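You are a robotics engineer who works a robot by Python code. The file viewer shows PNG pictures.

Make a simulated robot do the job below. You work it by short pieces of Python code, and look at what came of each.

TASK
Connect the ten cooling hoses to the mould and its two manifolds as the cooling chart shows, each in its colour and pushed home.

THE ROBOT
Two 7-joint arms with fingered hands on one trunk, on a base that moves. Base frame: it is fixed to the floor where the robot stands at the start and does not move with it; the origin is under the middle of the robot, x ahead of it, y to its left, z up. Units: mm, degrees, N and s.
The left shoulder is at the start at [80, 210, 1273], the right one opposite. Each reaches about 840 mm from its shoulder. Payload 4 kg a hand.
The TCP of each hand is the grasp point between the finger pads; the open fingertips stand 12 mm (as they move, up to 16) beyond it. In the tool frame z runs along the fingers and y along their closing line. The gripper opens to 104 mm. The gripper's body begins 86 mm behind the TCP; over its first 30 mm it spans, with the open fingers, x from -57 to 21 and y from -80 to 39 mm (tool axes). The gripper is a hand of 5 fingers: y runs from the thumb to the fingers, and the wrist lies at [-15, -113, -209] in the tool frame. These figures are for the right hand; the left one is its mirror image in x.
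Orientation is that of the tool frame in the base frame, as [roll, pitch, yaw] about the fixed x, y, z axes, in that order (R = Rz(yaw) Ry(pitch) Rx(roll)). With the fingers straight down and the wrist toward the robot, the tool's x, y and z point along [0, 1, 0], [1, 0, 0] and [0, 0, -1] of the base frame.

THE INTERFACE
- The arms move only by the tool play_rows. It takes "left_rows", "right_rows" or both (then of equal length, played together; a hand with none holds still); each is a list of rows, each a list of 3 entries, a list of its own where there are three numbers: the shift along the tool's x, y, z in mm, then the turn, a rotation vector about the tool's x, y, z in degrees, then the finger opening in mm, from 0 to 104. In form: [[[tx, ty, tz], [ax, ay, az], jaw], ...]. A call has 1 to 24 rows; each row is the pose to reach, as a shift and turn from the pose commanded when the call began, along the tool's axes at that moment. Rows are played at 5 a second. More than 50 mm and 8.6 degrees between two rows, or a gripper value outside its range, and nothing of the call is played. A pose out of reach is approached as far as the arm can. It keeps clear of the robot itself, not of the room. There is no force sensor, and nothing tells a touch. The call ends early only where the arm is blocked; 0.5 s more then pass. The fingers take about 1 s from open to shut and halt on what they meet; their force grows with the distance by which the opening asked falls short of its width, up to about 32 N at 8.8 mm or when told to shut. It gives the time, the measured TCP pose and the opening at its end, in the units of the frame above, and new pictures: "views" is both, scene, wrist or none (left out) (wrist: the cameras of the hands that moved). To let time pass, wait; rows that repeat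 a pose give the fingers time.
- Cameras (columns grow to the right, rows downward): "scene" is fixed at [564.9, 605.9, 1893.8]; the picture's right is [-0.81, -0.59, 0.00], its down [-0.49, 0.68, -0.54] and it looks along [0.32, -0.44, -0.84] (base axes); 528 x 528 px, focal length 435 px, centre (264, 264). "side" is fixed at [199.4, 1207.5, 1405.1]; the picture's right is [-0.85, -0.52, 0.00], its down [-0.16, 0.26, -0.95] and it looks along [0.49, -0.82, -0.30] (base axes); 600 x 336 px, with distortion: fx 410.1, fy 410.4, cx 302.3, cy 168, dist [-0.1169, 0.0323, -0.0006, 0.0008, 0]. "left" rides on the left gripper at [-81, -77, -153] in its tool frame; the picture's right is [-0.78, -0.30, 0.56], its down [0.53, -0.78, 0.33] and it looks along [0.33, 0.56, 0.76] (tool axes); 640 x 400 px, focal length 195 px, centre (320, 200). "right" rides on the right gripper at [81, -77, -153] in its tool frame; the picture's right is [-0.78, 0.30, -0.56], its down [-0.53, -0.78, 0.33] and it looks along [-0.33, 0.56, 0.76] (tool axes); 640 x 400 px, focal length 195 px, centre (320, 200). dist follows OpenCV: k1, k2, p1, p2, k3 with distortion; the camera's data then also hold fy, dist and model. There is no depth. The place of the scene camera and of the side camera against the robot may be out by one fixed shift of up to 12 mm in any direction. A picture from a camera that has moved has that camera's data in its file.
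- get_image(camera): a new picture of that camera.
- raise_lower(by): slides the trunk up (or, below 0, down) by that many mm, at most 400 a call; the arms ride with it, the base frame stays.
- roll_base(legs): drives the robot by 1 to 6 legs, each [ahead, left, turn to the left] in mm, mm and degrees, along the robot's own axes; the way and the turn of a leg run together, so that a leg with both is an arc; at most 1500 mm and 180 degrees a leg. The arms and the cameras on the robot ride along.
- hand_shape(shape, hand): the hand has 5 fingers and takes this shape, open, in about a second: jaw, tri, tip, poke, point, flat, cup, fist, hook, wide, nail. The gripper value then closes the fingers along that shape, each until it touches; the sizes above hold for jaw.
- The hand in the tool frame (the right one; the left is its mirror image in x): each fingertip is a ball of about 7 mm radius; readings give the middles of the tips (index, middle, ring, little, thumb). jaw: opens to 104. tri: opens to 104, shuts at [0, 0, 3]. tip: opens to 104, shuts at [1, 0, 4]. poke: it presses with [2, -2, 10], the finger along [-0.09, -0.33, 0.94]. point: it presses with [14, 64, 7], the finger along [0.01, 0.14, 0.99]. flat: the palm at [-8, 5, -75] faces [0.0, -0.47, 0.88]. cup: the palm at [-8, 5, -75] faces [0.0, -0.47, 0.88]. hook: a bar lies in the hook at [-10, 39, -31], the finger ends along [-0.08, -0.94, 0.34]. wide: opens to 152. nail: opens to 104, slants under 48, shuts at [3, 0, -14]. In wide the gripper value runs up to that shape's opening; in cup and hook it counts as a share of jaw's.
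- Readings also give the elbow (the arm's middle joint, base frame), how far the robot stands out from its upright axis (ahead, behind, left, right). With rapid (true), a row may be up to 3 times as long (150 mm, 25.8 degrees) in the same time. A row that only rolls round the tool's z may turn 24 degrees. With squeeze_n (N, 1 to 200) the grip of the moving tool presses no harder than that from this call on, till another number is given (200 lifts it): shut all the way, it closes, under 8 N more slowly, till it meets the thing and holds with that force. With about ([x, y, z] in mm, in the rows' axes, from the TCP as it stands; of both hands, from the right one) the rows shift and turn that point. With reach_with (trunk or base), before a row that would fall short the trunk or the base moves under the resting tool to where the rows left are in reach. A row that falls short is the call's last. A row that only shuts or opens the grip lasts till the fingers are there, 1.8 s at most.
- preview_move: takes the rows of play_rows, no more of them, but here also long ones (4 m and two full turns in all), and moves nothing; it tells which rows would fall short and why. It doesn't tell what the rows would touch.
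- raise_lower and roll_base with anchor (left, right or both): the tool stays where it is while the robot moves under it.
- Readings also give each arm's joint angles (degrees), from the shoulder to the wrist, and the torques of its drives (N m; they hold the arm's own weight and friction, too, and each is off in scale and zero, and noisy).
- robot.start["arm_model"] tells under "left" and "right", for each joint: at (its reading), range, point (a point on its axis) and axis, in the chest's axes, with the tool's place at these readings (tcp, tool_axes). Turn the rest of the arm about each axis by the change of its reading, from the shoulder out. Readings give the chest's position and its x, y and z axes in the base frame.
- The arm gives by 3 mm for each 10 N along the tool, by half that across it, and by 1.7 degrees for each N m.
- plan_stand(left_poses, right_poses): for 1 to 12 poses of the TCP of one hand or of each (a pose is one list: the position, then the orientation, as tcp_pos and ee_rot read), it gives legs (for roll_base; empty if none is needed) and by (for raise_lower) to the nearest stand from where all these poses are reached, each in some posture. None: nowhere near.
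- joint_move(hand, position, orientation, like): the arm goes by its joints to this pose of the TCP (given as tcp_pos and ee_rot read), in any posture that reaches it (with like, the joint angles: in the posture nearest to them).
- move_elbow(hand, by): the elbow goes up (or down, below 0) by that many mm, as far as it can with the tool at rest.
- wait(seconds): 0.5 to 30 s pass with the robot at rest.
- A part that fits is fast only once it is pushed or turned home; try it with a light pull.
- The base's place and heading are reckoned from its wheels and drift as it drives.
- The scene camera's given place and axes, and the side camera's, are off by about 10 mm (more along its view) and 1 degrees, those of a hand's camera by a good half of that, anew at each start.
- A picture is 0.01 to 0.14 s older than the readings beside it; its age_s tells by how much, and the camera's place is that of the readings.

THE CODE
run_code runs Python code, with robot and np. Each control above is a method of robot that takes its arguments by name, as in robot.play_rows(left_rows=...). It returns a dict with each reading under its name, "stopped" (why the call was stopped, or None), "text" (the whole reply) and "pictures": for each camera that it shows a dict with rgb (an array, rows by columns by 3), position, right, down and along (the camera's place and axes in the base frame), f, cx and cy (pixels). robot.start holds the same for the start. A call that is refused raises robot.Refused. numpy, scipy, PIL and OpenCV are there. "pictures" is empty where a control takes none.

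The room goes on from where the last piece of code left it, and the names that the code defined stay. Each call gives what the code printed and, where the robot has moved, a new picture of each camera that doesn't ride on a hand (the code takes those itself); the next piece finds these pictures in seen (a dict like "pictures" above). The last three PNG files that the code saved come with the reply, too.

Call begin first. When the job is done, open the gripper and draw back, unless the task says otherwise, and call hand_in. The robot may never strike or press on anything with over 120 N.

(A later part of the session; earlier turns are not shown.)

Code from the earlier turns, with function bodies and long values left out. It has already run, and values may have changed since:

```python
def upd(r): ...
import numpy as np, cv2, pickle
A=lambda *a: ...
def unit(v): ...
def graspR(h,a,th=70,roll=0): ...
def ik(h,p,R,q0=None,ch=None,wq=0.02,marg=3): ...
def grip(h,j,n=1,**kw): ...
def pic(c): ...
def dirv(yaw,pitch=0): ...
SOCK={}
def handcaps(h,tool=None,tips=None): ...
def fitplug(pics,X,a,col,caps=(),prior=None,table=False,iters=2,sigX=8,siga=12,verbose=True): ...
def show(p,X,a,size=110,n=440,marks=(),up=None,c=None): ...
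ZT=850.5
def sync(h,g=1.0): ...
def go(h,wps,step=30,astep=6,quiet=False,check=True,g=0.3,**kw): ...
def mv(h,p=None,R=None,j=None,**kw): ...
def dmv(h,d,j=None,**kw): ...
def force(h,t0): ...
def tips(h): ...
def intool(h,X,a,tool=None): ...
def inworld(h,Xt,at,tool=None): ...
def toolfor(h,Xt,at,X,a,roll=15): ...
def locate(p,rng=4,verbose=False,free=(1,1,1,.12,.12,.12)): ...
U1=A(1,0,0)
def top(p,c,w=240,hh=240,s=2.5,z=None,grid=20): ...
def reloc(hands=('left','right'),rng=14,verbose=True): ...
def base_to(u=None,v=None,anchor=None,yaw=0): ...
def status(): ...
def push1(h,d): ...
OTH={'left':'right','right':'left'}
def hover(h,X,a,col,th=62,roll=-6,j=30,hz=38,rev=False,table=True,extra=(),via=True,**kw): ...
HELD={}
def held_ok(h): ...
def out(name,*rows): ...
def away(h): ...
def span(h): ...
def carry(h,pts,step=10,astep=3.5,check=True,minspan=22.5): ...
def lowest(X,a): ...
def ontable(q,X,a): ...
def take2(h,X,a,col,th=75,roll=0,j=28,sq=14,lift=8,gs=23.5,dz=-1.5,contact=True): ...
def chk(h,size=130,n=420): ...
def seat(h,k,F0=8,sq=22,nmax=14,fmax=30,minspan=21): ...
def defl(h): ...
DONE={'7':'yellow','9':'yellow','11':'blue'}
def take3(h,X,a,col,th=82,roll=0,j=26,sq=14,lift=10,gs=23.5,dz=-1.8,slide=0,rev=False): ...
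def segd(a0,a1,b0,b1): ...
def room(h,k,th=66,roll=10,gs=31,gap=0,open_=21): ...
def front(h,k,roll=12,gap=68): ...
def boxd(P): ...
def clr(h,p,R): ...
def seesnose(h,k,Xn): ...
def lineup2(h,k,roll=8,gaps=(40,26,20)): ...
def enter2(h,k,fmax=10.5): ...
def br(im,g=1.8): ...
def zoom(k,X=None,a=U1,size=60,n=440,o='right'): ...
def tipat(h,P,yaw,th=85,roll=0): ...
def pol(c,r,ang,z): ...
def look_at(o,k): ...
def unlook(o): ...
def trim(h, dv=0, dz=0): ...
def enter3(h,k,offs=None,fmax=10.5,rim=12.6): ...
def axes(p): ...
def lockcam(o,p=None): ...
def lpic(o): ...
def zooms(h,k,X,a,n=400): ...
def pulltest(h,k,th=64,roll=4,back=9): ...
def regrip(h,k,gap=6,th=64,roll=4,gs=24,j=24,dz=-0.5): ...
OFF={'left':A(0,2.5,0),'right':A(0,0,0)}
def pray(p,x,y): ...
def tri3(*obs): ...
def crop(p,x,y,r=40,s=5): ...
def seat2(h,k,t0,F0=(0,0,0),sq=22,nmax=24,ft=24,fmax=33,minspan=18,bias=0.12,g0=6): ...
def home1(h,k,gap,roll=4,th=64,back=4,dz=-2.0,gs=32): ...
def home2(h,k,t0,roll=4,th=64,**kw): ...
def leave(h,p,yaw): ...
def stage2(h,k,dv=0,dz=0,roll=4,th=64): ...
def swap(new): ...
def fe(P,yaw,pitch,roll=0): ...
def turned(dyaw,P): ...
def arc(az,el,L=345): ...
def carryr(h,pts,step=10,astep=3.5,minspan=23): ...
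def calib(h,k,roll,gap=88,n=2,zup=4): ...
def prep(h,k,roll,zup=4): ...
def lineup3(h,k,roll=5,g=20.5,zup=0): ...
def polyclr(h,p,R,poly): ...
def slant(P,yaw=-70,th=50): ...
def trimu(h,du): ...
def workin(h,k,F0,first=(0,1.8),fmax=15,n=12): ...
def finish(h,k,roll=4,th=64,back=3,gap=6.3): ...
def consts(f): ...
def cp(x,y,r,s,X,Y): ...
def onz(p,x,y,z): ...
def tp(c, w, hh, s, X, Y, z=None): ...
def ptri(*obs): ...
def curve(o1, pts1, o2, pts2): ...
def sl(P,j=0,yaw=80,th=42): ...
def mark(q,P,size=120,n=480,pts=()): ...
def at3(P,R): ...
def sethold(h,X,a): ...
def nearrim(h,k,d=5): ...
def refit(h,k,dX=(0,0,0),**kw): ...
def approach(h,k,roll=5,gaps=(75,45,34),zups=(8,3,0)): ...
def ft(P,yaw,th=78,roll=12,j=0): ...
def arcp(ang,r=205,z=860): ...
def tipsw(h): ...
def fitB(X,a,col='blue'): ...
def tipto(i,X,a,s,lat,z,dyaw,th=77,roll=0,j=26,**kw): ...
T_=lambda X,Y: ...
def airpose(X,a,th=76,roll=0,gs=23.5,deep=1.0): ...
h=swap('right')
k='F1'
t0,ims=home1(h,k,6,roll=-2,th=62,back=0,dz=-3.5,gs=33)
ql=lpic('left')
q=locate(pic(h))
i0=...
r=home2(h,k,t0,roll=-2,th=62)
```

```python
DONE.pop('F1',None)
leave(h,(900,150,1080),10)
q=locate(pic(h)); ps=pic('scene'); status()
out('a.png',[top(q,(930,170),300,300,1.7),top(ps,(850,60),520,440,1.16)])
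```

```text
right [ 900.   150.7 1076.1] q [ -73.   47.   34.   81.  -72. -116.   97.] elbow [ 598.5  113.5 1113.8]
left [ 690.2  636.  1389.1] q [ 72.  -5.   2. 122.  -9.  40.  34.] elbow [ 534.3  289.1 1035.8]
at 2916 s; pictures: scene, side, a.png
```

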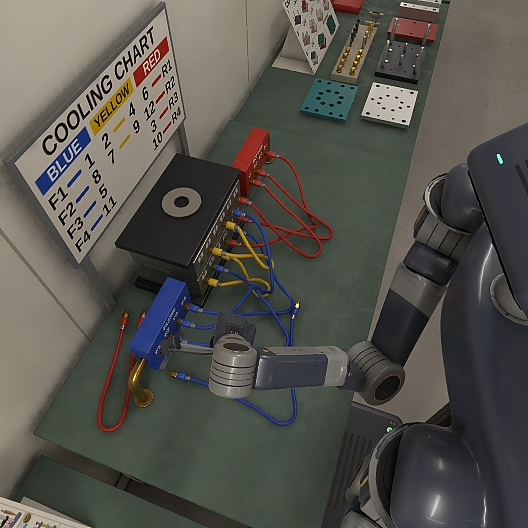

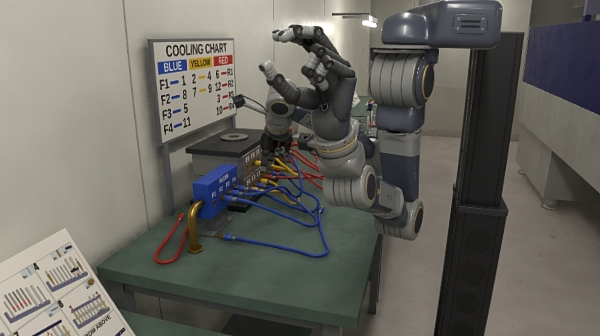

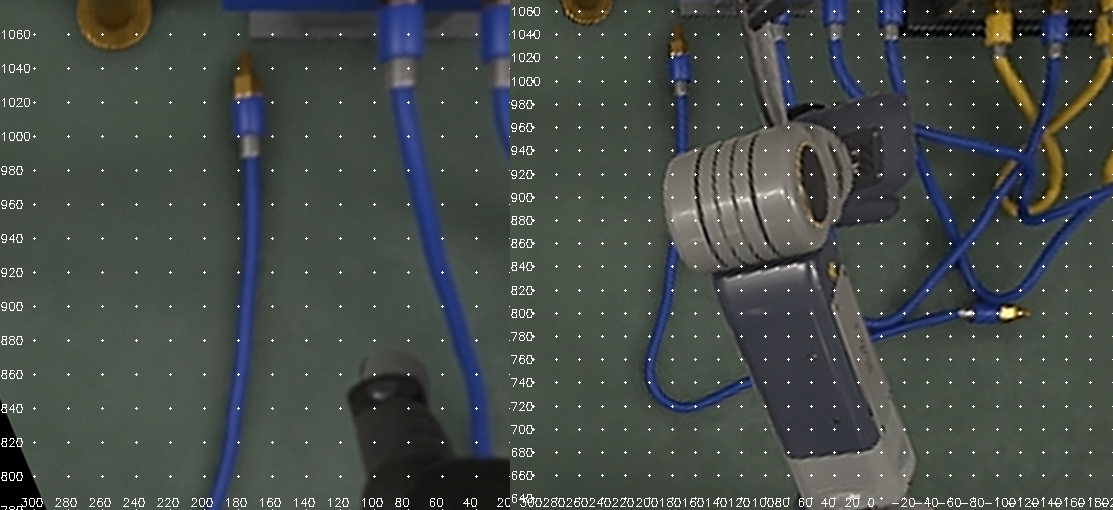

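```python
go(h,[ft(A(925,174,930),0,80,0,24),ft(A(925,173,859.5),0,80,0,24)],step=10,quiet=True)
grip(h,0,n=3,squeeze_n=6); print(span(h))
go(h,[ft(A(860,200,861),0,80,0,0)],step=6,quiet=True)
grip(h,24,n=3)
go(h,[ft(A(860,200,930),0,80,0,24),ft(A(880,150,1060),10,77,0,24)],step=12,quiet=True)
q=locate(pic(h)); i0=top(q,(920,190),240,240,1.8)
mv(h,A(900,-90,1100),graspR(h,dirv(30),76,0),24,quiet=True)
upd(robot.move_elbow(hand=h,by=-100))
h=swap('left')
ps=pic('scene')
out('a.png',[i0,top(ps,(850,60),520,440,1.16)])
```

```text
19.0
right [ 690.9 -389.2 1389.5] q [ 70.  -5.   5. 122.  -9.  40.  34.] elbow [ 534.8  -44.  1032.7]
left [ 902.2  373.3 1053.3] q [ 13. -10.   2. 130.   5. -70.  54.] elbow [ 479.1  314.2 1042.9]
at 2954 s; pictures: scene, side, a.png
```

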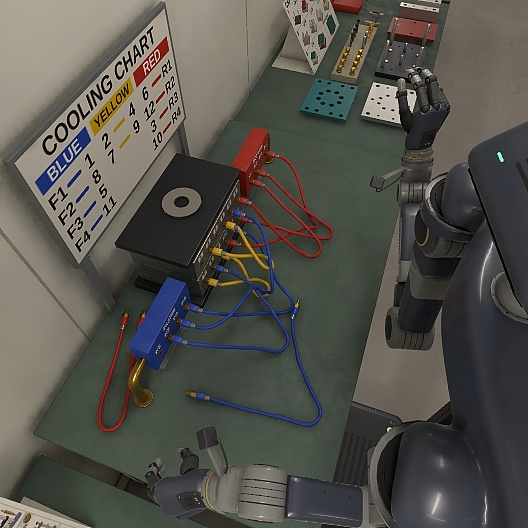

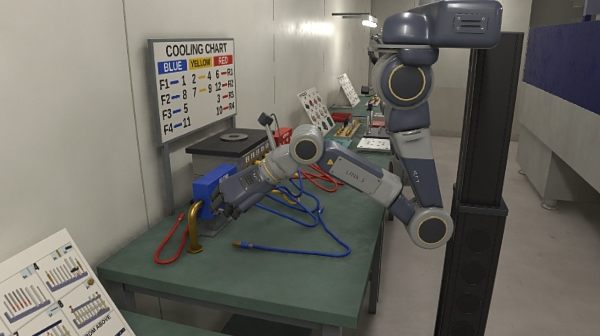

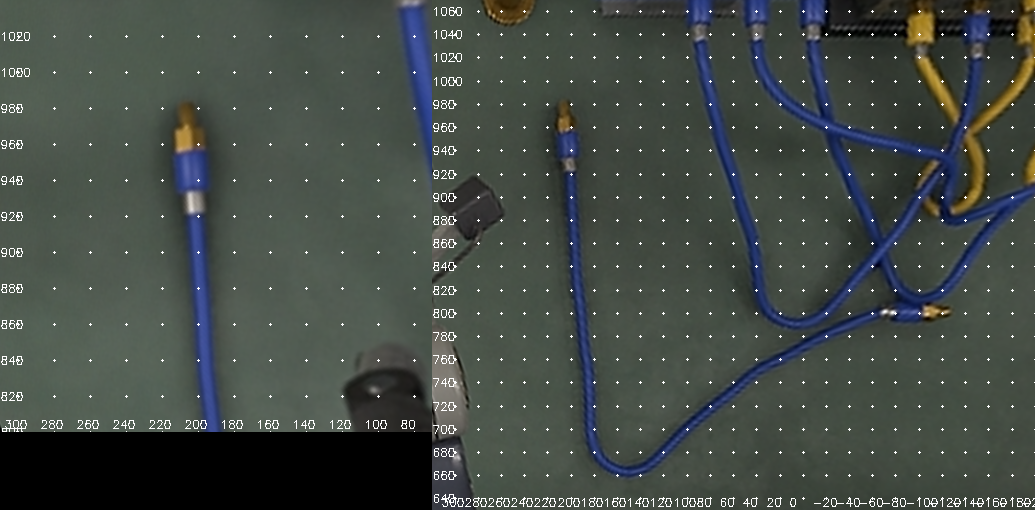

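```python
X,a,q=hover(h,A(968,205,ZT+9.25),dirv(4),'blue',th=75,roll=0,j=26)
i1=br(show(q,X,a,n=400),1.3)
r=take3(h,X,a,'blue',th=76,j=26,dz=-2.2)
print(span(h)); status()
q=pic(h); out('a.png',[i1,br(show(q,*inworld(h,*HELD[h][:2]),n=400),1.3)])
```

```text
plug [966.7 205.  859.7] yaw 6.4 pitch -0.2 cost 55.9
   grasp error along 0.7 side 2.5, plug above tips -0.5
   grasp error along 1.7 side -0.1, plug above tips -0.1
   took: span 28.3 [[-7.7, 13.9, 3.0], [8.7, 13.9, 3.3], [1.6, -14.4, 2.1]]
28.3
right [ 689.7 -389.6 1389.7] q [ 70.  -5.   5. 122. -10.  40.  35.] elbow [ 538.   -45.  1034.9]
left [941.7 204.2 871.8] q [ -47.   28.   19.   62.  -46. -101.  128.] elbow [ 631.1  233.7 1060.1]
at 2962 s; pictures: scene, side, a.png
```

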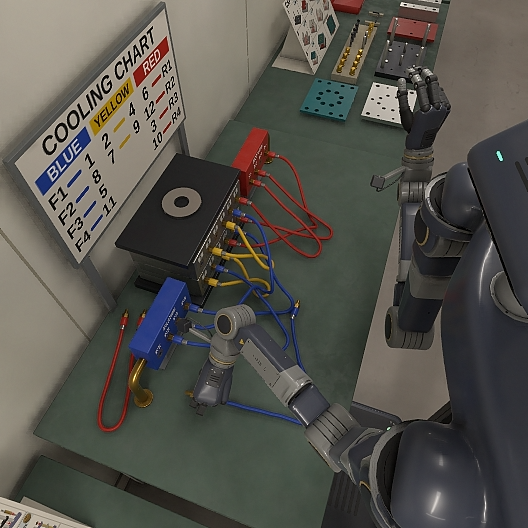

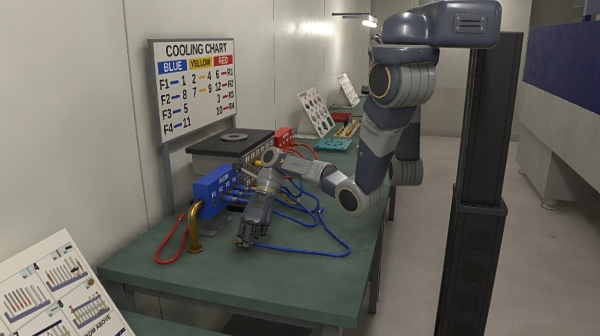

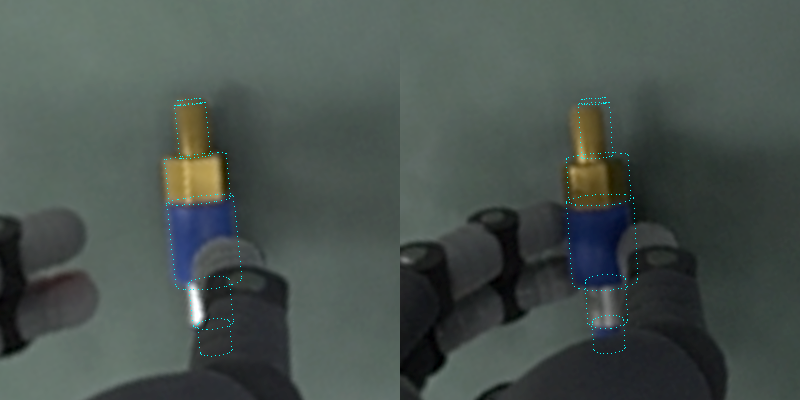

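```python
k='F1'
carry(h,[(A(955,190,940),U1,2),(SOCK[k]+A(-90,0,45),U1,5)],minspan=23.5)
reloc((h,))
look_at(OTH[h],k); lockcam(OTH[h]); OFF[h]=np.zeros(3)
X,a,ims=refit(h,k,sigX=4,siga=8)
out('a.png',ims); status()
```

```text
spans [28.3, 27.7] at [ 932.7  169.  1010. ] q [ -56.   36.   25.   81.  -54. -116.  110.]
reloc [3] [0.12, 0.41, 0.06]
reloc [3] [-0.0, 0.0, 0.01]
   lock right [1.2 0.2 1.3] [-0.  -0.1 -0. ]
plug [ 958.2  168.7 1007. ] yaw 1.0 pitch 3.3 cost 1015.0
   real-model [-0.9  0.6  0.5] tip [-74.6  -0.4  46.9] [0.998, 0.018, 0.058]
right [1003.6   -6.9 1155.2] q [ 20.  31.  -2.  60. -63.  99.  64.] elbow [ 675.  -135.6 1067.5]
left [ 933.1  168.9 1009.8] q [ -56.   36.   25.   81.  -54. -116.  110.] elbow [ 631.8  191.6 1080.8]
at 2969 s; pictures: scene, side, a.png
```

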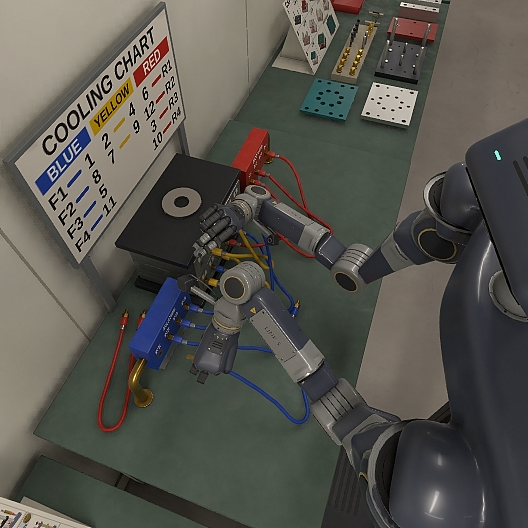

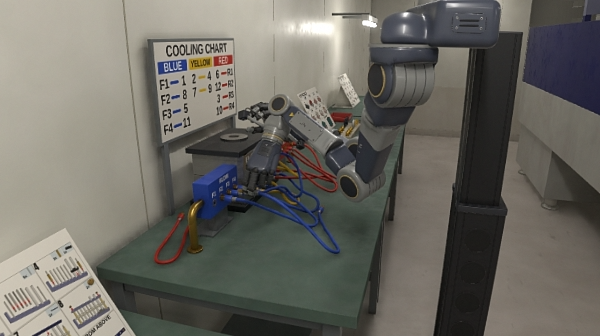

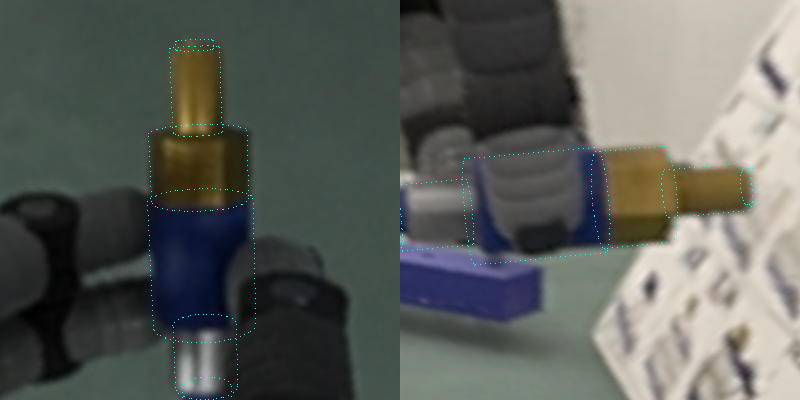

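```python
Xt,at=sethold(h,X,a); print(Xt-23.5*at,at)
for roll in [2,5,8]:
    p,R=toolfor(h,Xt,at,SOCK[k]-6*U1,U1,roll); print(roll,min(clr(h,p,R)),room(h,k,roll=roll,open_=19.5),ik(h,p,R)[0].round(0))
X,a,ims,ok=approach(h,k,5,gaps=(60,32),zups=(35,24))
if ok:
    Xt,at=HELD[h][:2]
    p,R=toolfor(h,Xt,at,SOCK[k]-25*U1,U1,5); mv(h,p,R,step=5,astep=3,quiet=True)
    out('a.png',ims,nearrim(h,k))
else: out('a.png',ims)
status()
```

```text
[-0.6 -0.3  4.5] [-1.  -0.   0.2]
2 13.0 {'F2': 4.5} [ -44.   48.   25.   52.  -55. -102.  114.]
5 13.0 {'F2': 5.5} [ -44.   47.   26.   54.  -53. -101.  112.]
8 13.0 {'F2': 6.2} [ -44.   46.   27.   57.  -50. -101.  111.]
plug [989.1 171.7 994.1] yaw 2.5 pitch -3.3 cost 354.4
   real-model [-0.6  1.6 -2.8] tip [-43.7   3.   32.2] [0.997, 0.043, -0.057]
plug [1016.4  168.9  986.7] yaw -0.6 pitch 0.1 cost 1158.7
   real-model [ 0.8 -1.   1.3] tip [-16.4  -0.7  25.7] [1.0, -0.011, 0.001]
   tip [-4.3 -0.1 -0.1] span 27.6
right [1004.9   -7.4 1154.7] q [ 20.  31.  -2.  60. -63.  98.  64.] elbow [ 674.7 -134.9 1063.8]
left [1002.9  170.   965.3] q [-51.  43.  33.  63. -57. -99. 110.] elbow [ 662.9  174.4 1101.2]
at 2974 s; pictures: scene, side, a.png
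```

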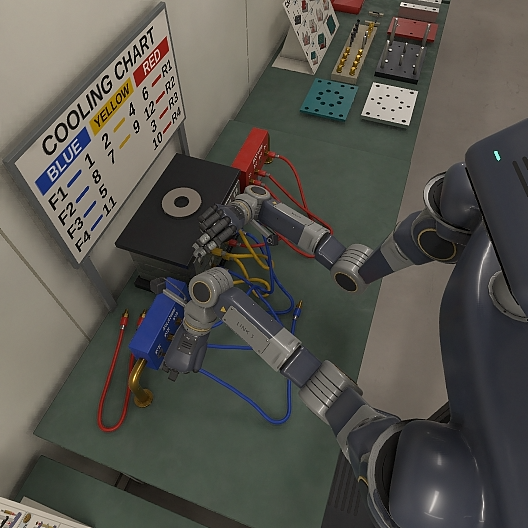

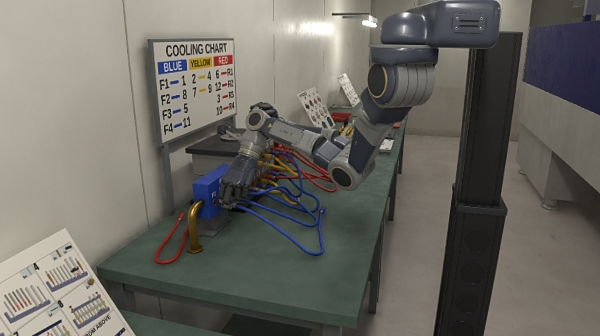

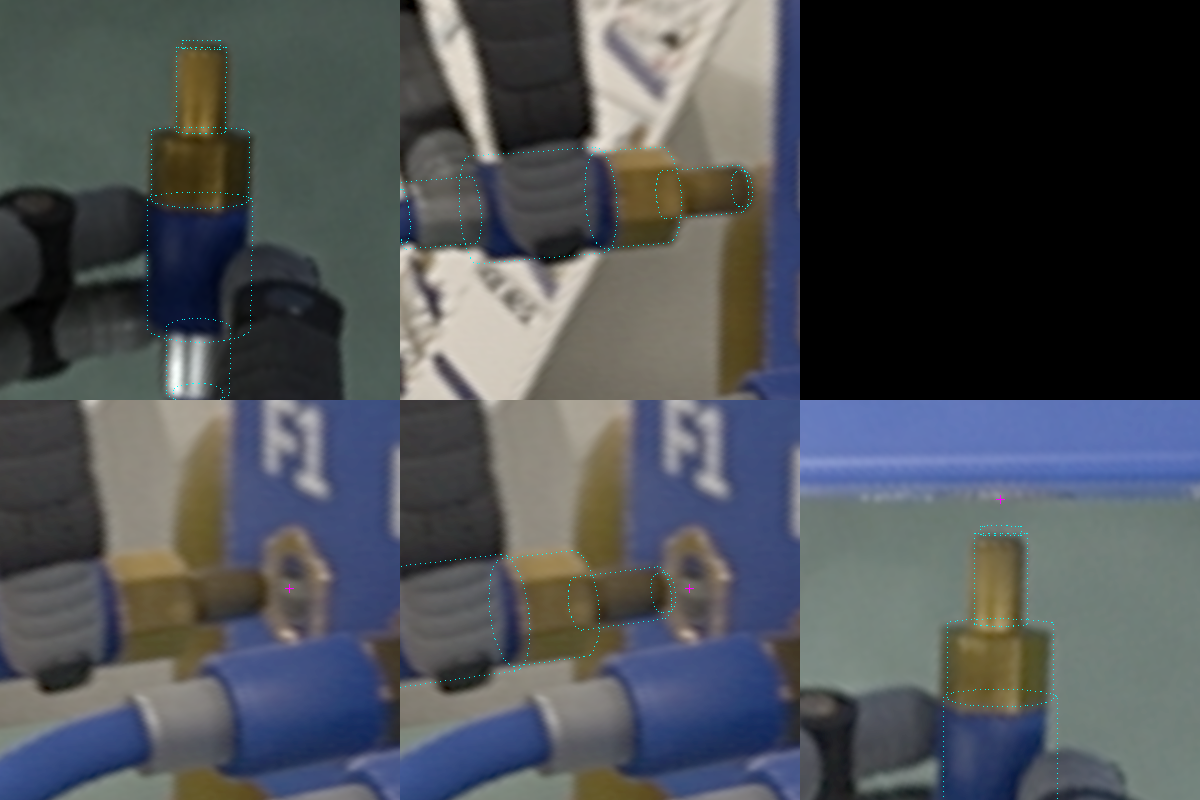

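```python
trimu(h,-1.0); trim(h,0.2,0.2)
r=enter3(h,k); print(r)
t0,ims=home1(h,k,6,roll=4,th=64)
out('a.png',ims)
```

```text
try [0. 0.] 16.7(0.1,-0.1)F1 14.9(0.5,-0.9)F0 13.6(1.2,-0.5)F3 12.3(1.7,0.6)F3 11.0(0.3,0.3)F5
   enter 10:F[6, 0, 1] s28 9:F[7, 0, 1] s28 5:F[5, -1, 1] s28 5:F[9, -1, 1] s28 4:F[10, 0, 0] s28 3:F[12, -1, 1] s28
2.901599117456499
   regrip off [ 0.4 -1.1  0. ] err [ 0.3 -0.4  1.1]
   span 25.6 [[-7.3, 13.5, 3.8], [8.9, 11.1, 3.9], [-0.6, -13.3, 2.6]] [ 1.8  0.8 -1. ] [[10.8, 6.0], [4.2, 5.8]]
at 2989 s; pictures: scene, side, a.png
```

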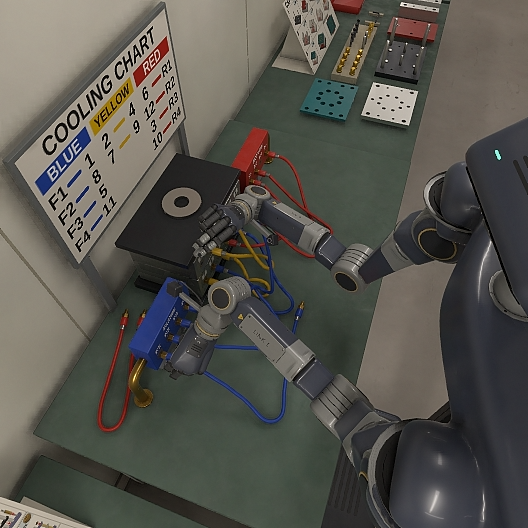

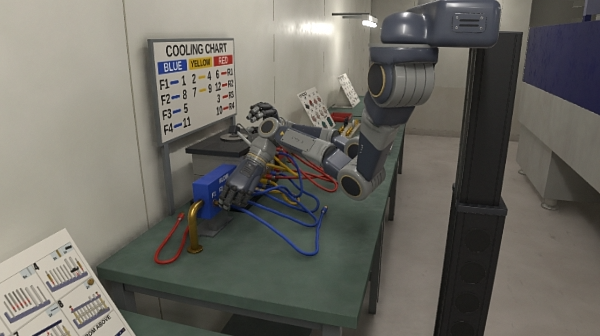

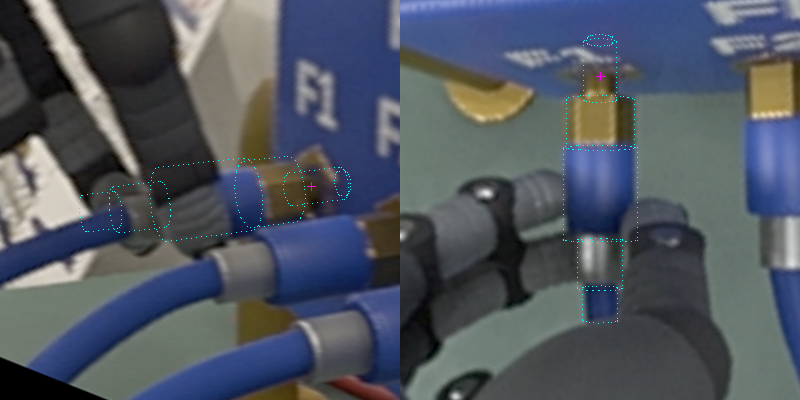

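```python
def gappics(h,k,g=0.3):
    ql=lpic(OTH[h]); q=locate(pic(h))
    return [br(show(ql,SOCK[k]-g*U1,U1,size=90,n=420,up=(0,0,1),c=SOCK[k]-20*U1),1.3),show(q,SOCK[k]-g*U1,U1,size=90,n=420,c=SOCK[k]-20*U1)]
r=seat2(h,k,t0); print(r)
out('a.png',gappics(h,k))
```

```text
seat 6.2:F[2, 2, -2] s23 t2 | 6.2:F[6, 2, -1] s23 t3 | 6.5:F[11, 0, -2] s23 t3 | 7.0:F[13, 0, -2] s23 t3 | 6.8:F[16, 0, -1] s25 t3 | 6.0:F[19, -1, -2] s25 t3 | 5.8:F[21, -2, -3] s24 t4 | 5.5:F[23, -3, -3] s24 t4 | 1.2:F[17, -2, -3] s23 t3 | 1.0:F[20, -3, -2] s23 t3 cum [-3.5  1.5]
(np.float64(1.0999999999999999), array([19.9, -3. , -2.5]), {'position': array([ 895.2, -134.3, 1065.1]), 'right': array([ 0.3, -0.7,  0.7]), 'down': array([ 0.9, -0.1, -0.5]), 'along': array([0.4, 0.7, 0.6]), 'f': 195.2, 'cx': 320.0, 'cy': 200.0, 'age_s': 0.101, 'rgb': array([[[156, 150, 135],
        [156, 149, 135],
        [156, 149, 135],
        ...,
        [118, 113,  98],
        [118, 113,  98],
        [119, 113,  98]],

       [[155, 149, 135],
        [155, 149, 134],
        [155, 149, 134],
        ...,
        [118, 113,  97],
        [119, 113,  98],
        [119, 113,  98]],

       [[154, 148, 134],
        [155, 149, 134],
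        [155, 149, 133],
        ...,
        [119, 113,  97],
        [118, 112,  97],
        [120, 114,  99]],

       ...,

       [[ 55,  64,  54],
        [ 56,  64,  55],
        [ 56,  65,  56],
        ...,
        [ 47,  43,  40],
        [ 47,  43,  41],
        [ 46,  42,  40]],

       [[ 55,  63,  54],
        [ 57,  65,  56],
        [ 57,  66,  57],
        ...,
        [ 47,  44,  41],
        [ 48,  45,  42],
        [ 47,  44,  41]],

       [[ 54,  63,  54],
        [ 56,  65,  56],
        [ 57,  65,  57],
        ...,
        [ 46,  43,  40],
        [ 48,  45,  41],
        [ 47,  45,  41]]], shape=(400, 640, 3), dtype=uint8), 'odo': (array([ 915.5,   52. , 1068.9]), array([[ 0.4,  0.9,  0.3],
       [-0.6,  0. ,  0.8],
       [ 0.7, -0.5,  0.6]])), 'tool': (array([1004.1,   -6.2, 1156.6]), array([[-0.8, -0.4,  0.4],
       [ 0.4,  0.3,  0.9],
       [-0.5,  0.9, -0.1]])), 'nom': (array([ 893.8, -135.6, 1068.9]), array([[ 0.3,  0.9,  0.4],
       [-0.7, -0.1,  0.7],
       [ 0.7, -0.5,  0.6]])), 'cam': 'right'})
at 2995 s; pictures: scene, side, a.png
```

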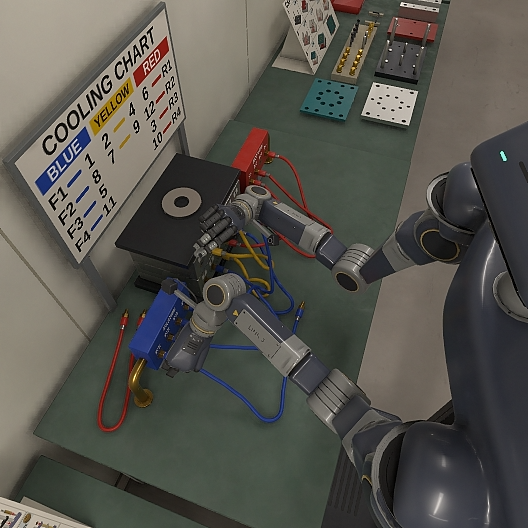

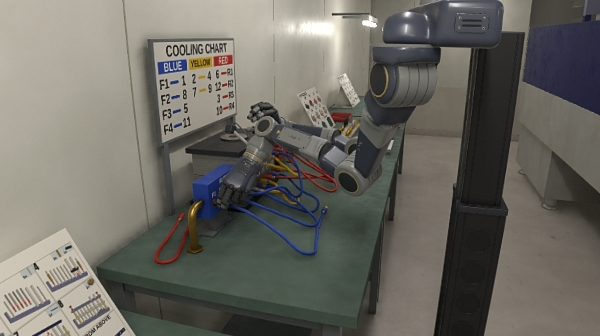

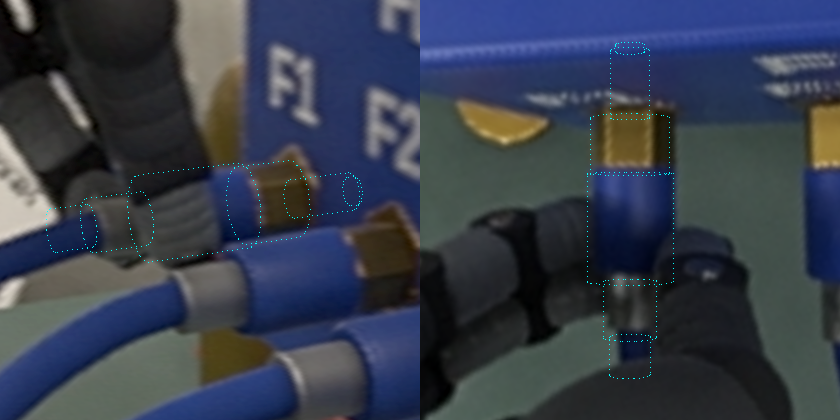

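```python
r_=pulltest(h,k,th=64,roll=4,back=8.4)
out('a.png',gappics(h,k)); print(DONE.get(k))
```

```text
regrip off [1.  0.2 0. ] err [ 0.5  0.2 -0.6]
   pull F[-5, 1, 1] F[-7, 2, 1] F[-11, 2, 2] span 27.1
   gap [[0.2, 0.8], [-1.2, 0.2]] labels 3 1
blue
at 3007 s; pictures: scene, side, a.png
```

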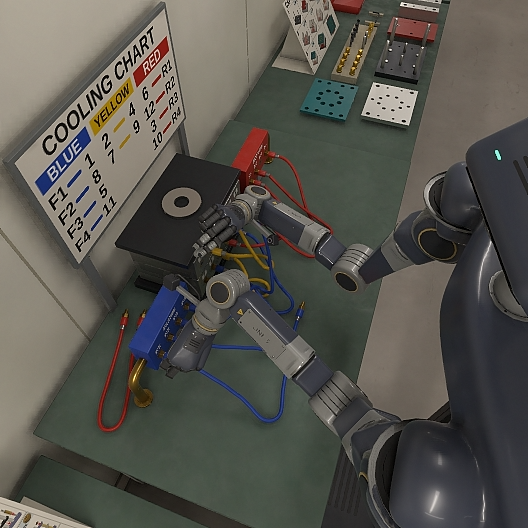

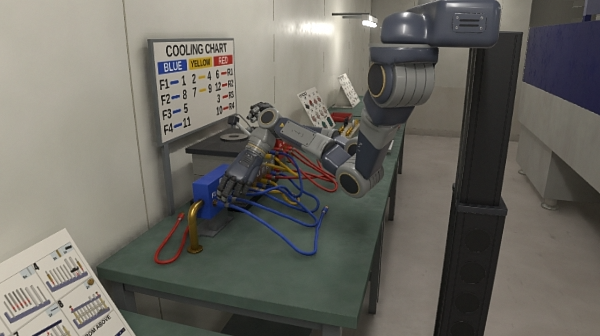

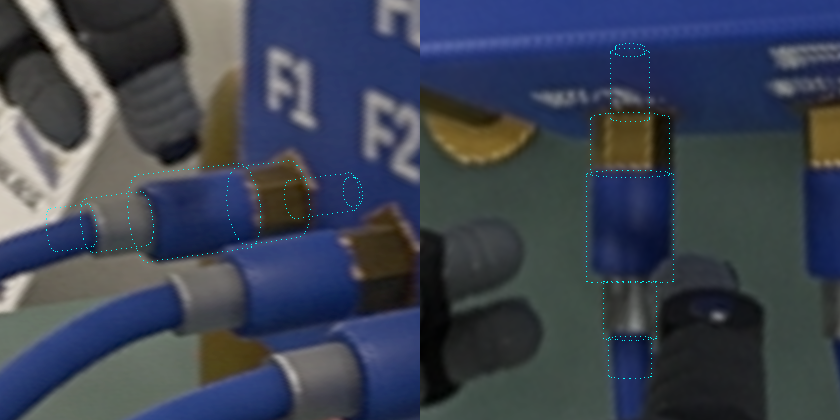

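```python
leave(h,(900,170,1080),-50)
base_to(390,100); base_to(390,-130)
mv(h,A(790,-70,1000),graspR(h,dirv(-90),77,0),26,quiet=True)
reloc((h,)); status()
q=locate(pic(h)); ps=pic('scene')
out('a.png',[top(q,(790,-90),220,220,2.2),top(ps,(850,20),480,400,1.21)])
```

```text
base [388.5  97.    0.1] None
base [ 393.9 -131.9   -0.3] None
reloc [12] [-0.84, 0.99, 0.29]
reloc [12] [-0.01, 0.01, 0.0]
right [ 613.3 -643.2 1389.8] q [ 72.  -5.   3. 122.  -9.  40.  34.] elbow [ 457.2 -299.  1036.4]
left [ 790.3  -72.8 1001.2] q [-56.  -1.  32. 121.  -4. -82.  28.] elbow [ 448.1   95.  1035.8]
at 3019 s; pictures: scene, side, a.png
```

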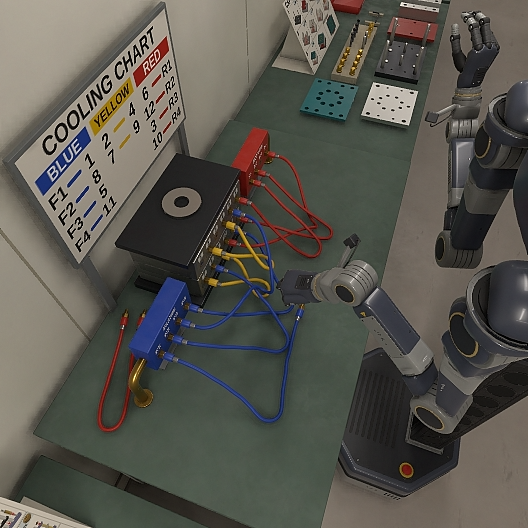

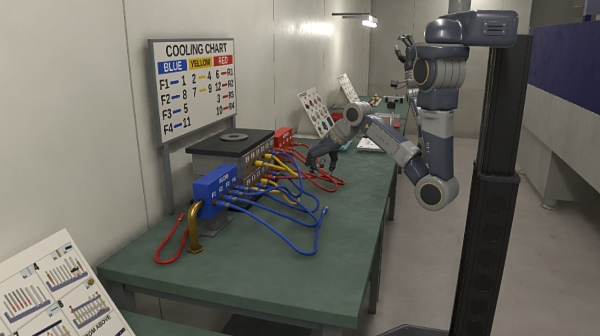

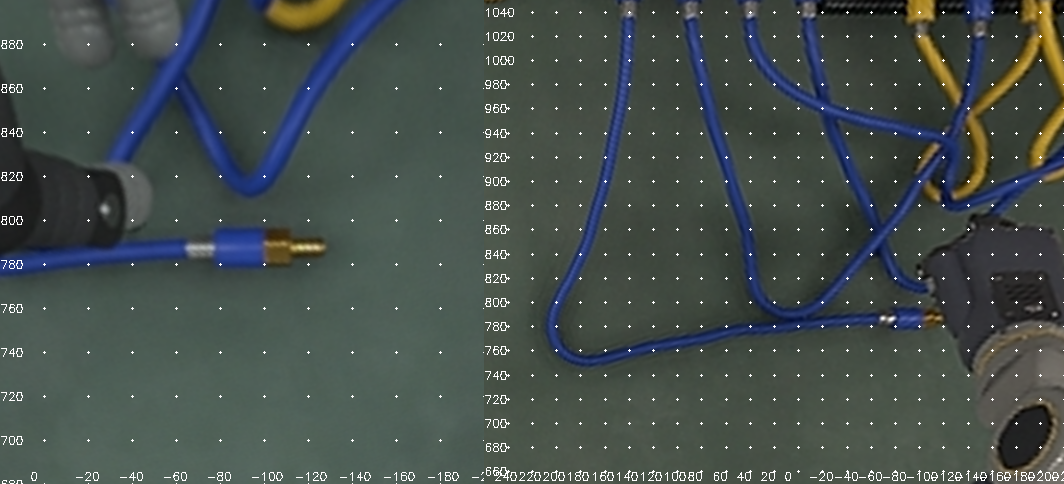

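```python
X,a=fitplug([q],A(788,-112,ZT+9.25),dirv(-90),'blue',caps=handcaps(h),table=True)[:2]
X[2]=ZT+9.25; a=unit(A(a[0],a[1],0))
go(h,[ft(X-62*a+A(-2,0,50),-90,77,0,24),ft(X-62*a+A(-1,0,4),-90,77,0,24)],step=10,quiet=True)
X,a,i0=fitB(X,a)
go(h,[ft(X-25*a+A(0,0,4.5),-90,77,0,24)],step=4,quiet=True)
X,a,i1=fitB(X,a)
out('a.png',[i0,i1])
```

```text
plug [ 787.5 -112.6  858.8] yaw -89.3 pitch -2.2 cost 301.1
B [ 788.6 -110.7  857.6] yaw -88 tips s,lat,z [[-49.8, 17.7, 865.1], [-67.7, 18.8, 861.9], [-61.0, -20.7, 864.6]]
B [ 787.8 -113.7  858.1] yaw -88 tips s,lat,z [[-19.5, 19.6, 863.1], [-37.4, 20.5, 859.9], [-30.1, -18.8, 862.6]]
at 3024 s; pictures: scene, side, a.png
```

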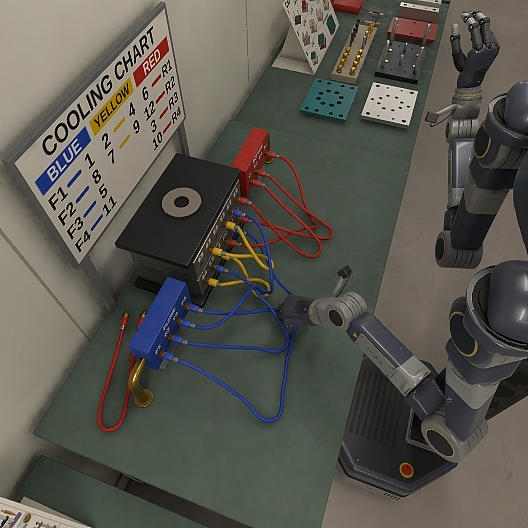

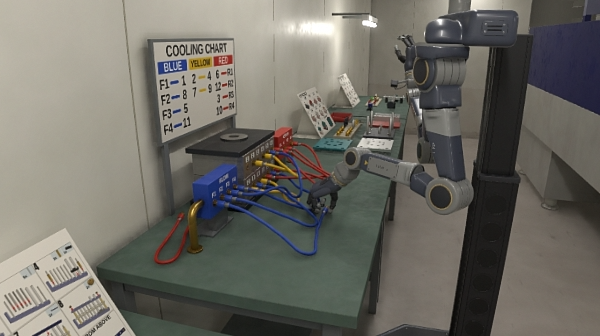

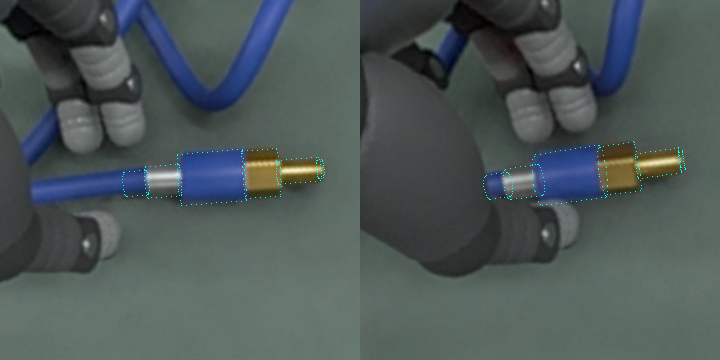

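```python
tipto(0,X,a,-15.5,19.3,860.0,0,th=78,roll=0,j=24)
X,a,i0=fitB(X,a)
grip(h,0,n=3,squeeze_n=14); print(span(h),tips(h))
X,a,i1=fitB(X,a)
X[2]=ZT+9.25
HELD[h]=(*intool(h,X,a),'blue'); print(HELD[h][0]-23.5*HELD[h][1]); sync(h)
carry(h,[(X+A(-8,0,30),a,0)],minspan=23.5,step=6)
out('a.png',[i0,i1])
```

```text
B [ 787.5 -111.2  858.1] yaw -89 tips s,lat,z [[-13.2, 19.9, 862.1], [-30.1, 18.2, 857.9], [-21.0, -19.6, 860.5]]
26.65 [[-8.6, 13.1, 4.4], [10.0, 12.8, 3.8], [0.3, -13.7, 3.4]]
B [ 786.9 -112.2  858.2] yaw -89 tips s,lat,z [[-13.0, 14.5, 861.6], [-31.3, 14.0, 858.1], [-21.6, -12.4, 860.6]]
[ 2.2 -1.3  3.9]
   spans [26.6] at [778.9 -88.1 891. ] q [-57. -12.  23. 106. -10. -60.  44.]
at 3028 s; pictures: scene, side, a.png
```

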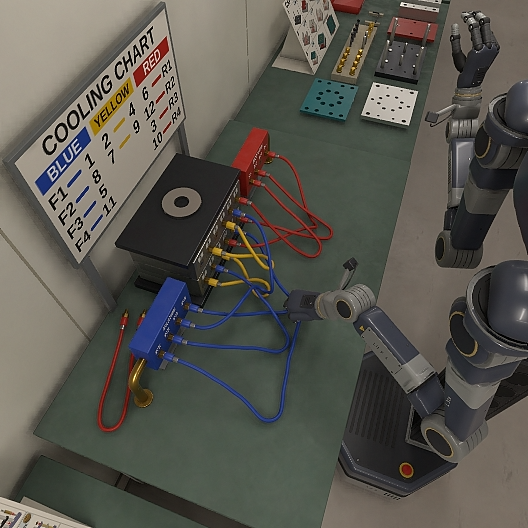

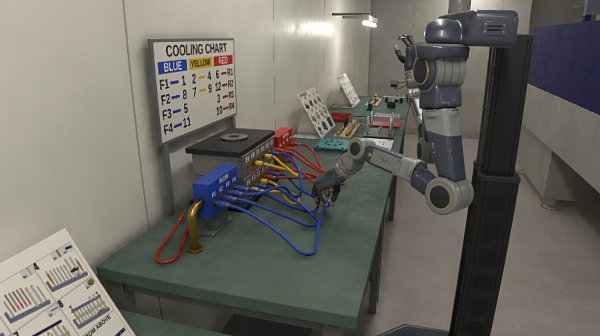

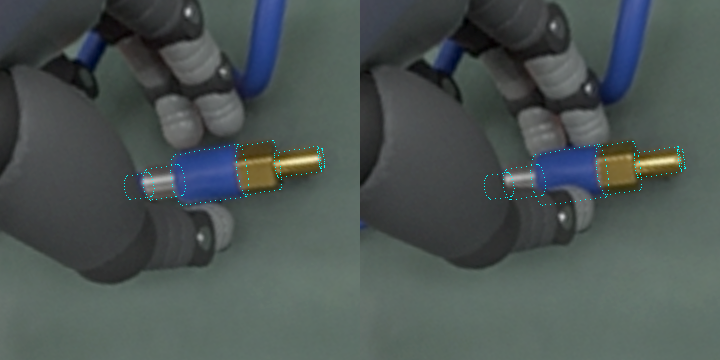

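```python
k='1'
carry(h,[(A(795,-105,1010),dirv(-75,12),0),(A(870,-88,1060),dirv(-35,10),0)],minspan=23.5,step=10,astep=3.5)
base_to(478,-101,anchor=h)
reloc((h,)); status()
carry(h,[(SOCK[k]+A(-92,0,45),U1,5)],minspan=23.5,step=8,astep=3)
look_at(OTH[h],k); lockcam(OTH[h]); OFF[h]=np.zeros(3)
X,a,ims=refit(h,k,sigX=4,siga=9)
out('a.png',ims); status()
```

```text
spans [26.6, 27.2] at [ 851.9  -74.  1060.1] q [ -57.   22.   22.  108.  -46. -101.   78.]
base [ 472.6 -101.6   -0.3] None
reloc [12] [-1.01, -0.04, -0.1]
reloc [12] [0.01, 0.02, -0.0]
right [ 696.3 -610.7 1390.9] q [ 72.  -5.   3. 122.  -9.  40.  34.] elbow [ 538.4 -262.8 1036.8]
left [ 850.1  -74.1 1060.4] q [ -69.   15.   15.  115.  -51. -113.   89.] elbow [ 572.5   53.  1038.9]
   spans [26.4] at [ 935.5  -69.1 1043.4] q [ -64.   44.   37.   81.  -65. -114.  102.]
   lock right [ 0.8 -0.3  2.4] [-0.  -0.1 -0.2]
plug [ 957.7  -70.6 1040.5] yaw -1.7 pitch 2.1 cost 2631.2
   real-model [ 1.3  0.4 -0.3] tip [-74.7   0.4  44.7] [0.999, -0.03, 0.037]
right [1003.2 -247.4 1190.5] q [ 22.  32.  -1.  64. -62.  99.  71.] elbow [ 684.9 -365.6 1070.4]
left [ 934.2  -69.3 1044.9] q [ -64.   44.   37.   82.  -65. -115.  102.] elbow [ 628.5  -70.  1108.1]
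at 3042 s; pictures: scene, side, a.png
```

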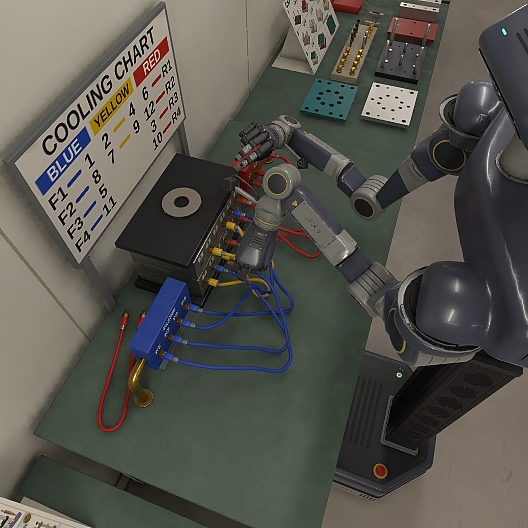

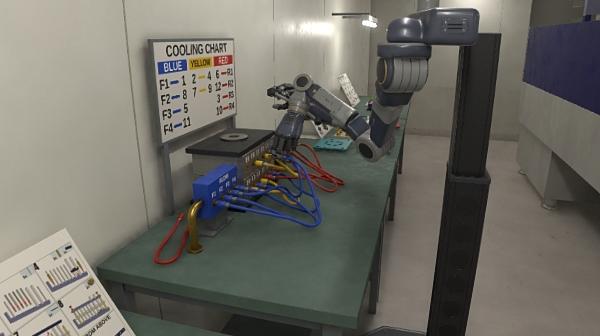

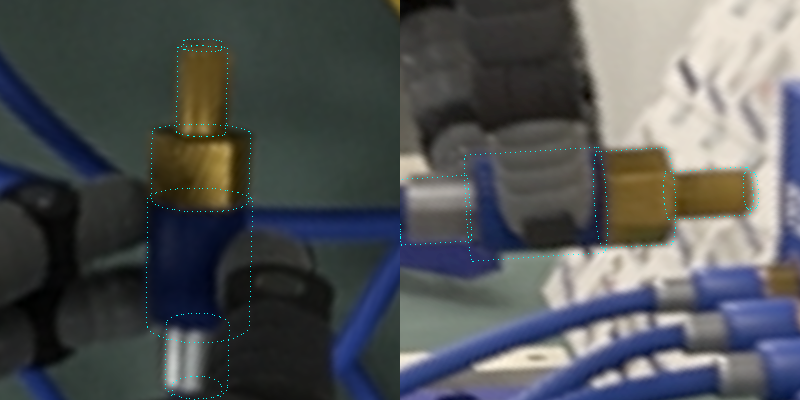

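```python
Xt,at=sethold(h,X,a); print(Xt-23.5*at,at)
for roll in [5]:
    p,R=toolfor(h,Xt,at,SOCK[k]-6*U1,U1,roll); print(roll,min(clr(h,p,R)),room(h,k,roll=roll,open_=19.5),ik(h,p,R)[0].round(0))
X,a,ims,ok=approach(h,k,5,gaps=(60,32),zups=(35,24))
if ok:
    Xt,at=HELD[h][:2]
    p,R=toolfor(h,Xt,at,SOCK[k]-25*U1,U1,5); mv(h,p,R,step=5,astep=3,quiet=True)
    out('a.png',ims,nearrim(h,k))
else: out('a.png',ims)
```

```text
[ 1.2 -0.1  5.2] [-1.  -0.   0.2]
5 11.0 {'2': 7.3} [ -50.   54.   38.   54.  -64. -102.  110.]
plug [ 988.4  -70.5 1030.3] yaw -1.3 pitch 0.5 cost 3859.0
   real-model [ 1.3 -0.6 -1.6] tip [-44.    0.7  34. ] [1.0, -0.023, 0.009]
plug [1015.1  -70.9 1021.9] yaw 0.5 pitch 0.3 cost 4318.3
   real-model [-0.4  0.3  0.6] tip [-17.3   0.7  25.5] [1.0, 0.008, 0.005]
   tip [-5.4 -1.2 -0.4] span 27.2
at 3048 s; pictures: scene, side, a.png
```

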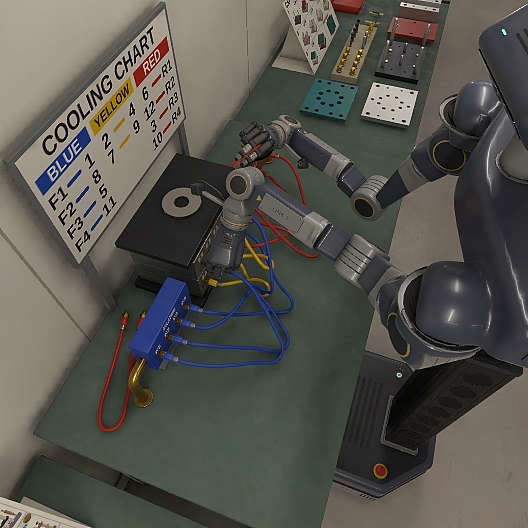

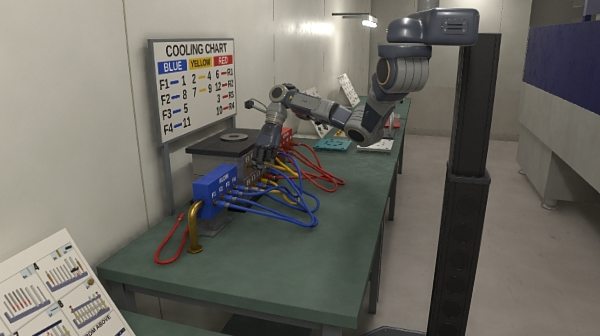

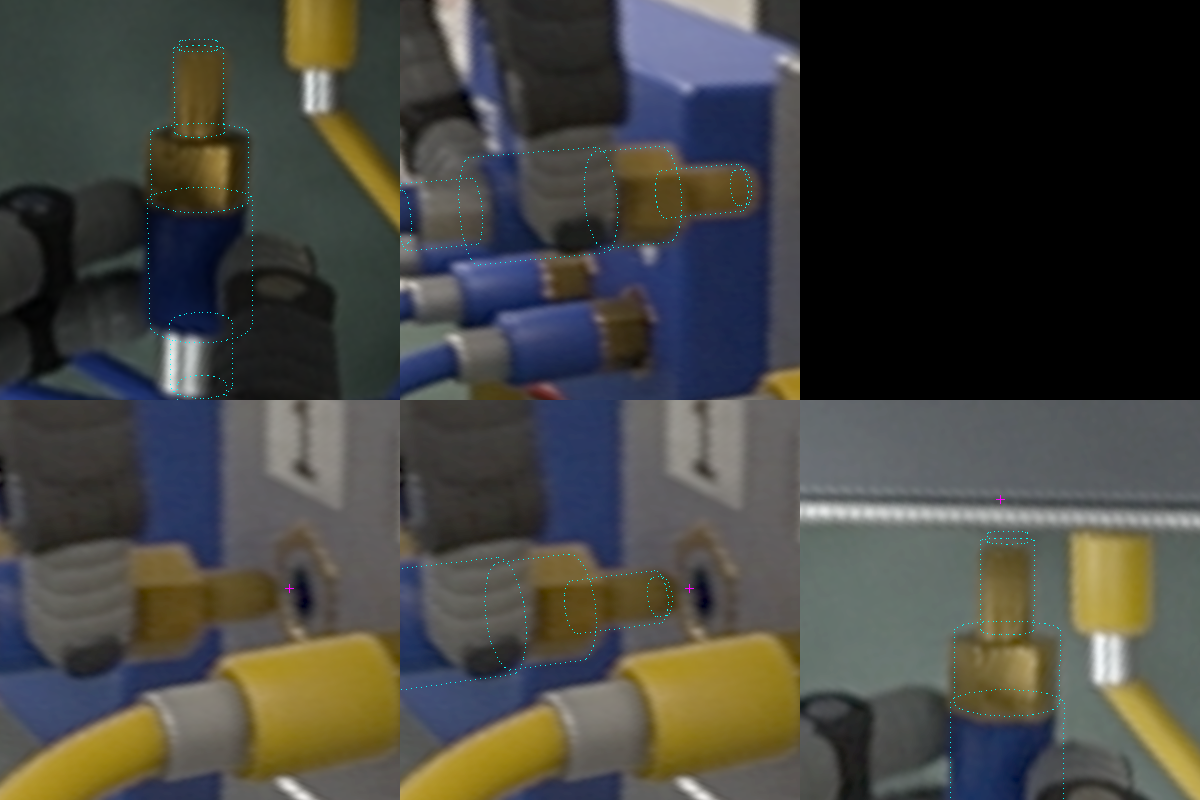

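```python
lockcam(OTH[h])
trim(h,0.2,0.9)
g=enter3(h,k); print(g)
assert g is not None and g<8.5
t0,ims=home1(h,k,6,roll=4,th=64)
assert 22.5<span(h)<29.5
r=seat2(h,k,t0); print(r[:2])
out('a.png',ims,gappics(h,k))
```

```text
lock right [-0.3  1.1  3.1] [-0.1 -0.1 -0.1]
   try [0. 0.] 15.6(0.2,1.4)F0 14.4(-0.2,-1.1)F0 13.3(1.0,-0.5)F-0 13.2(0.3,0.0)F-0 10.9(0.6,-1.0)F3
   enter 10:F[5, 1, -1] s27 8:F[7, 0, 0] s27 6:F[5, 1, -1] s27 4:F[8, 1, 0] s27 3:F[11, 0, -1] s26
3.4793739101892243
   regrip off [0.5 0.7 0. ] err [ 0.5  0.6 -0.5]
   span 25.299999999999997 [[-9.0, 13.6, 5.1], [9.0, 10.8, 4.2], [-0.4, -13.1, 2.7]] [ 0.8  0.1 -0.5] [[10.8, 6.2], [4.0, 6.0]]
   seat 8.5:F[6, 1, -2] s25 t2 | 8.0:F[9, 1, -2] s25 t2 | 8.2:F[12, 0, -2] s24 t4 | 8.0:F[16, -1, -1] s24 t4 | 6.2:F[20, -2, -2] s25 t3 | 6.0:F[22, -3, -2] s24 t4 | 4.5:F[24, -3, -2] s24 t4 | 6.8:F[25, -3, -2] s24 t4 | 6.5:F[22, -4, -3] s24 t4 | 6.5:F[26, -3, -4] s24 t4 | 3.2:F[22, -4, -2] s24 t4 | 2.5:F[23, -2, 0] s24 t4 cum [-2.7  1.5]
(np.float64(0.6000000000000008), array([23. , -2.2, -0.2]))
at 3066 s; pictures: scene, side, a.png
```

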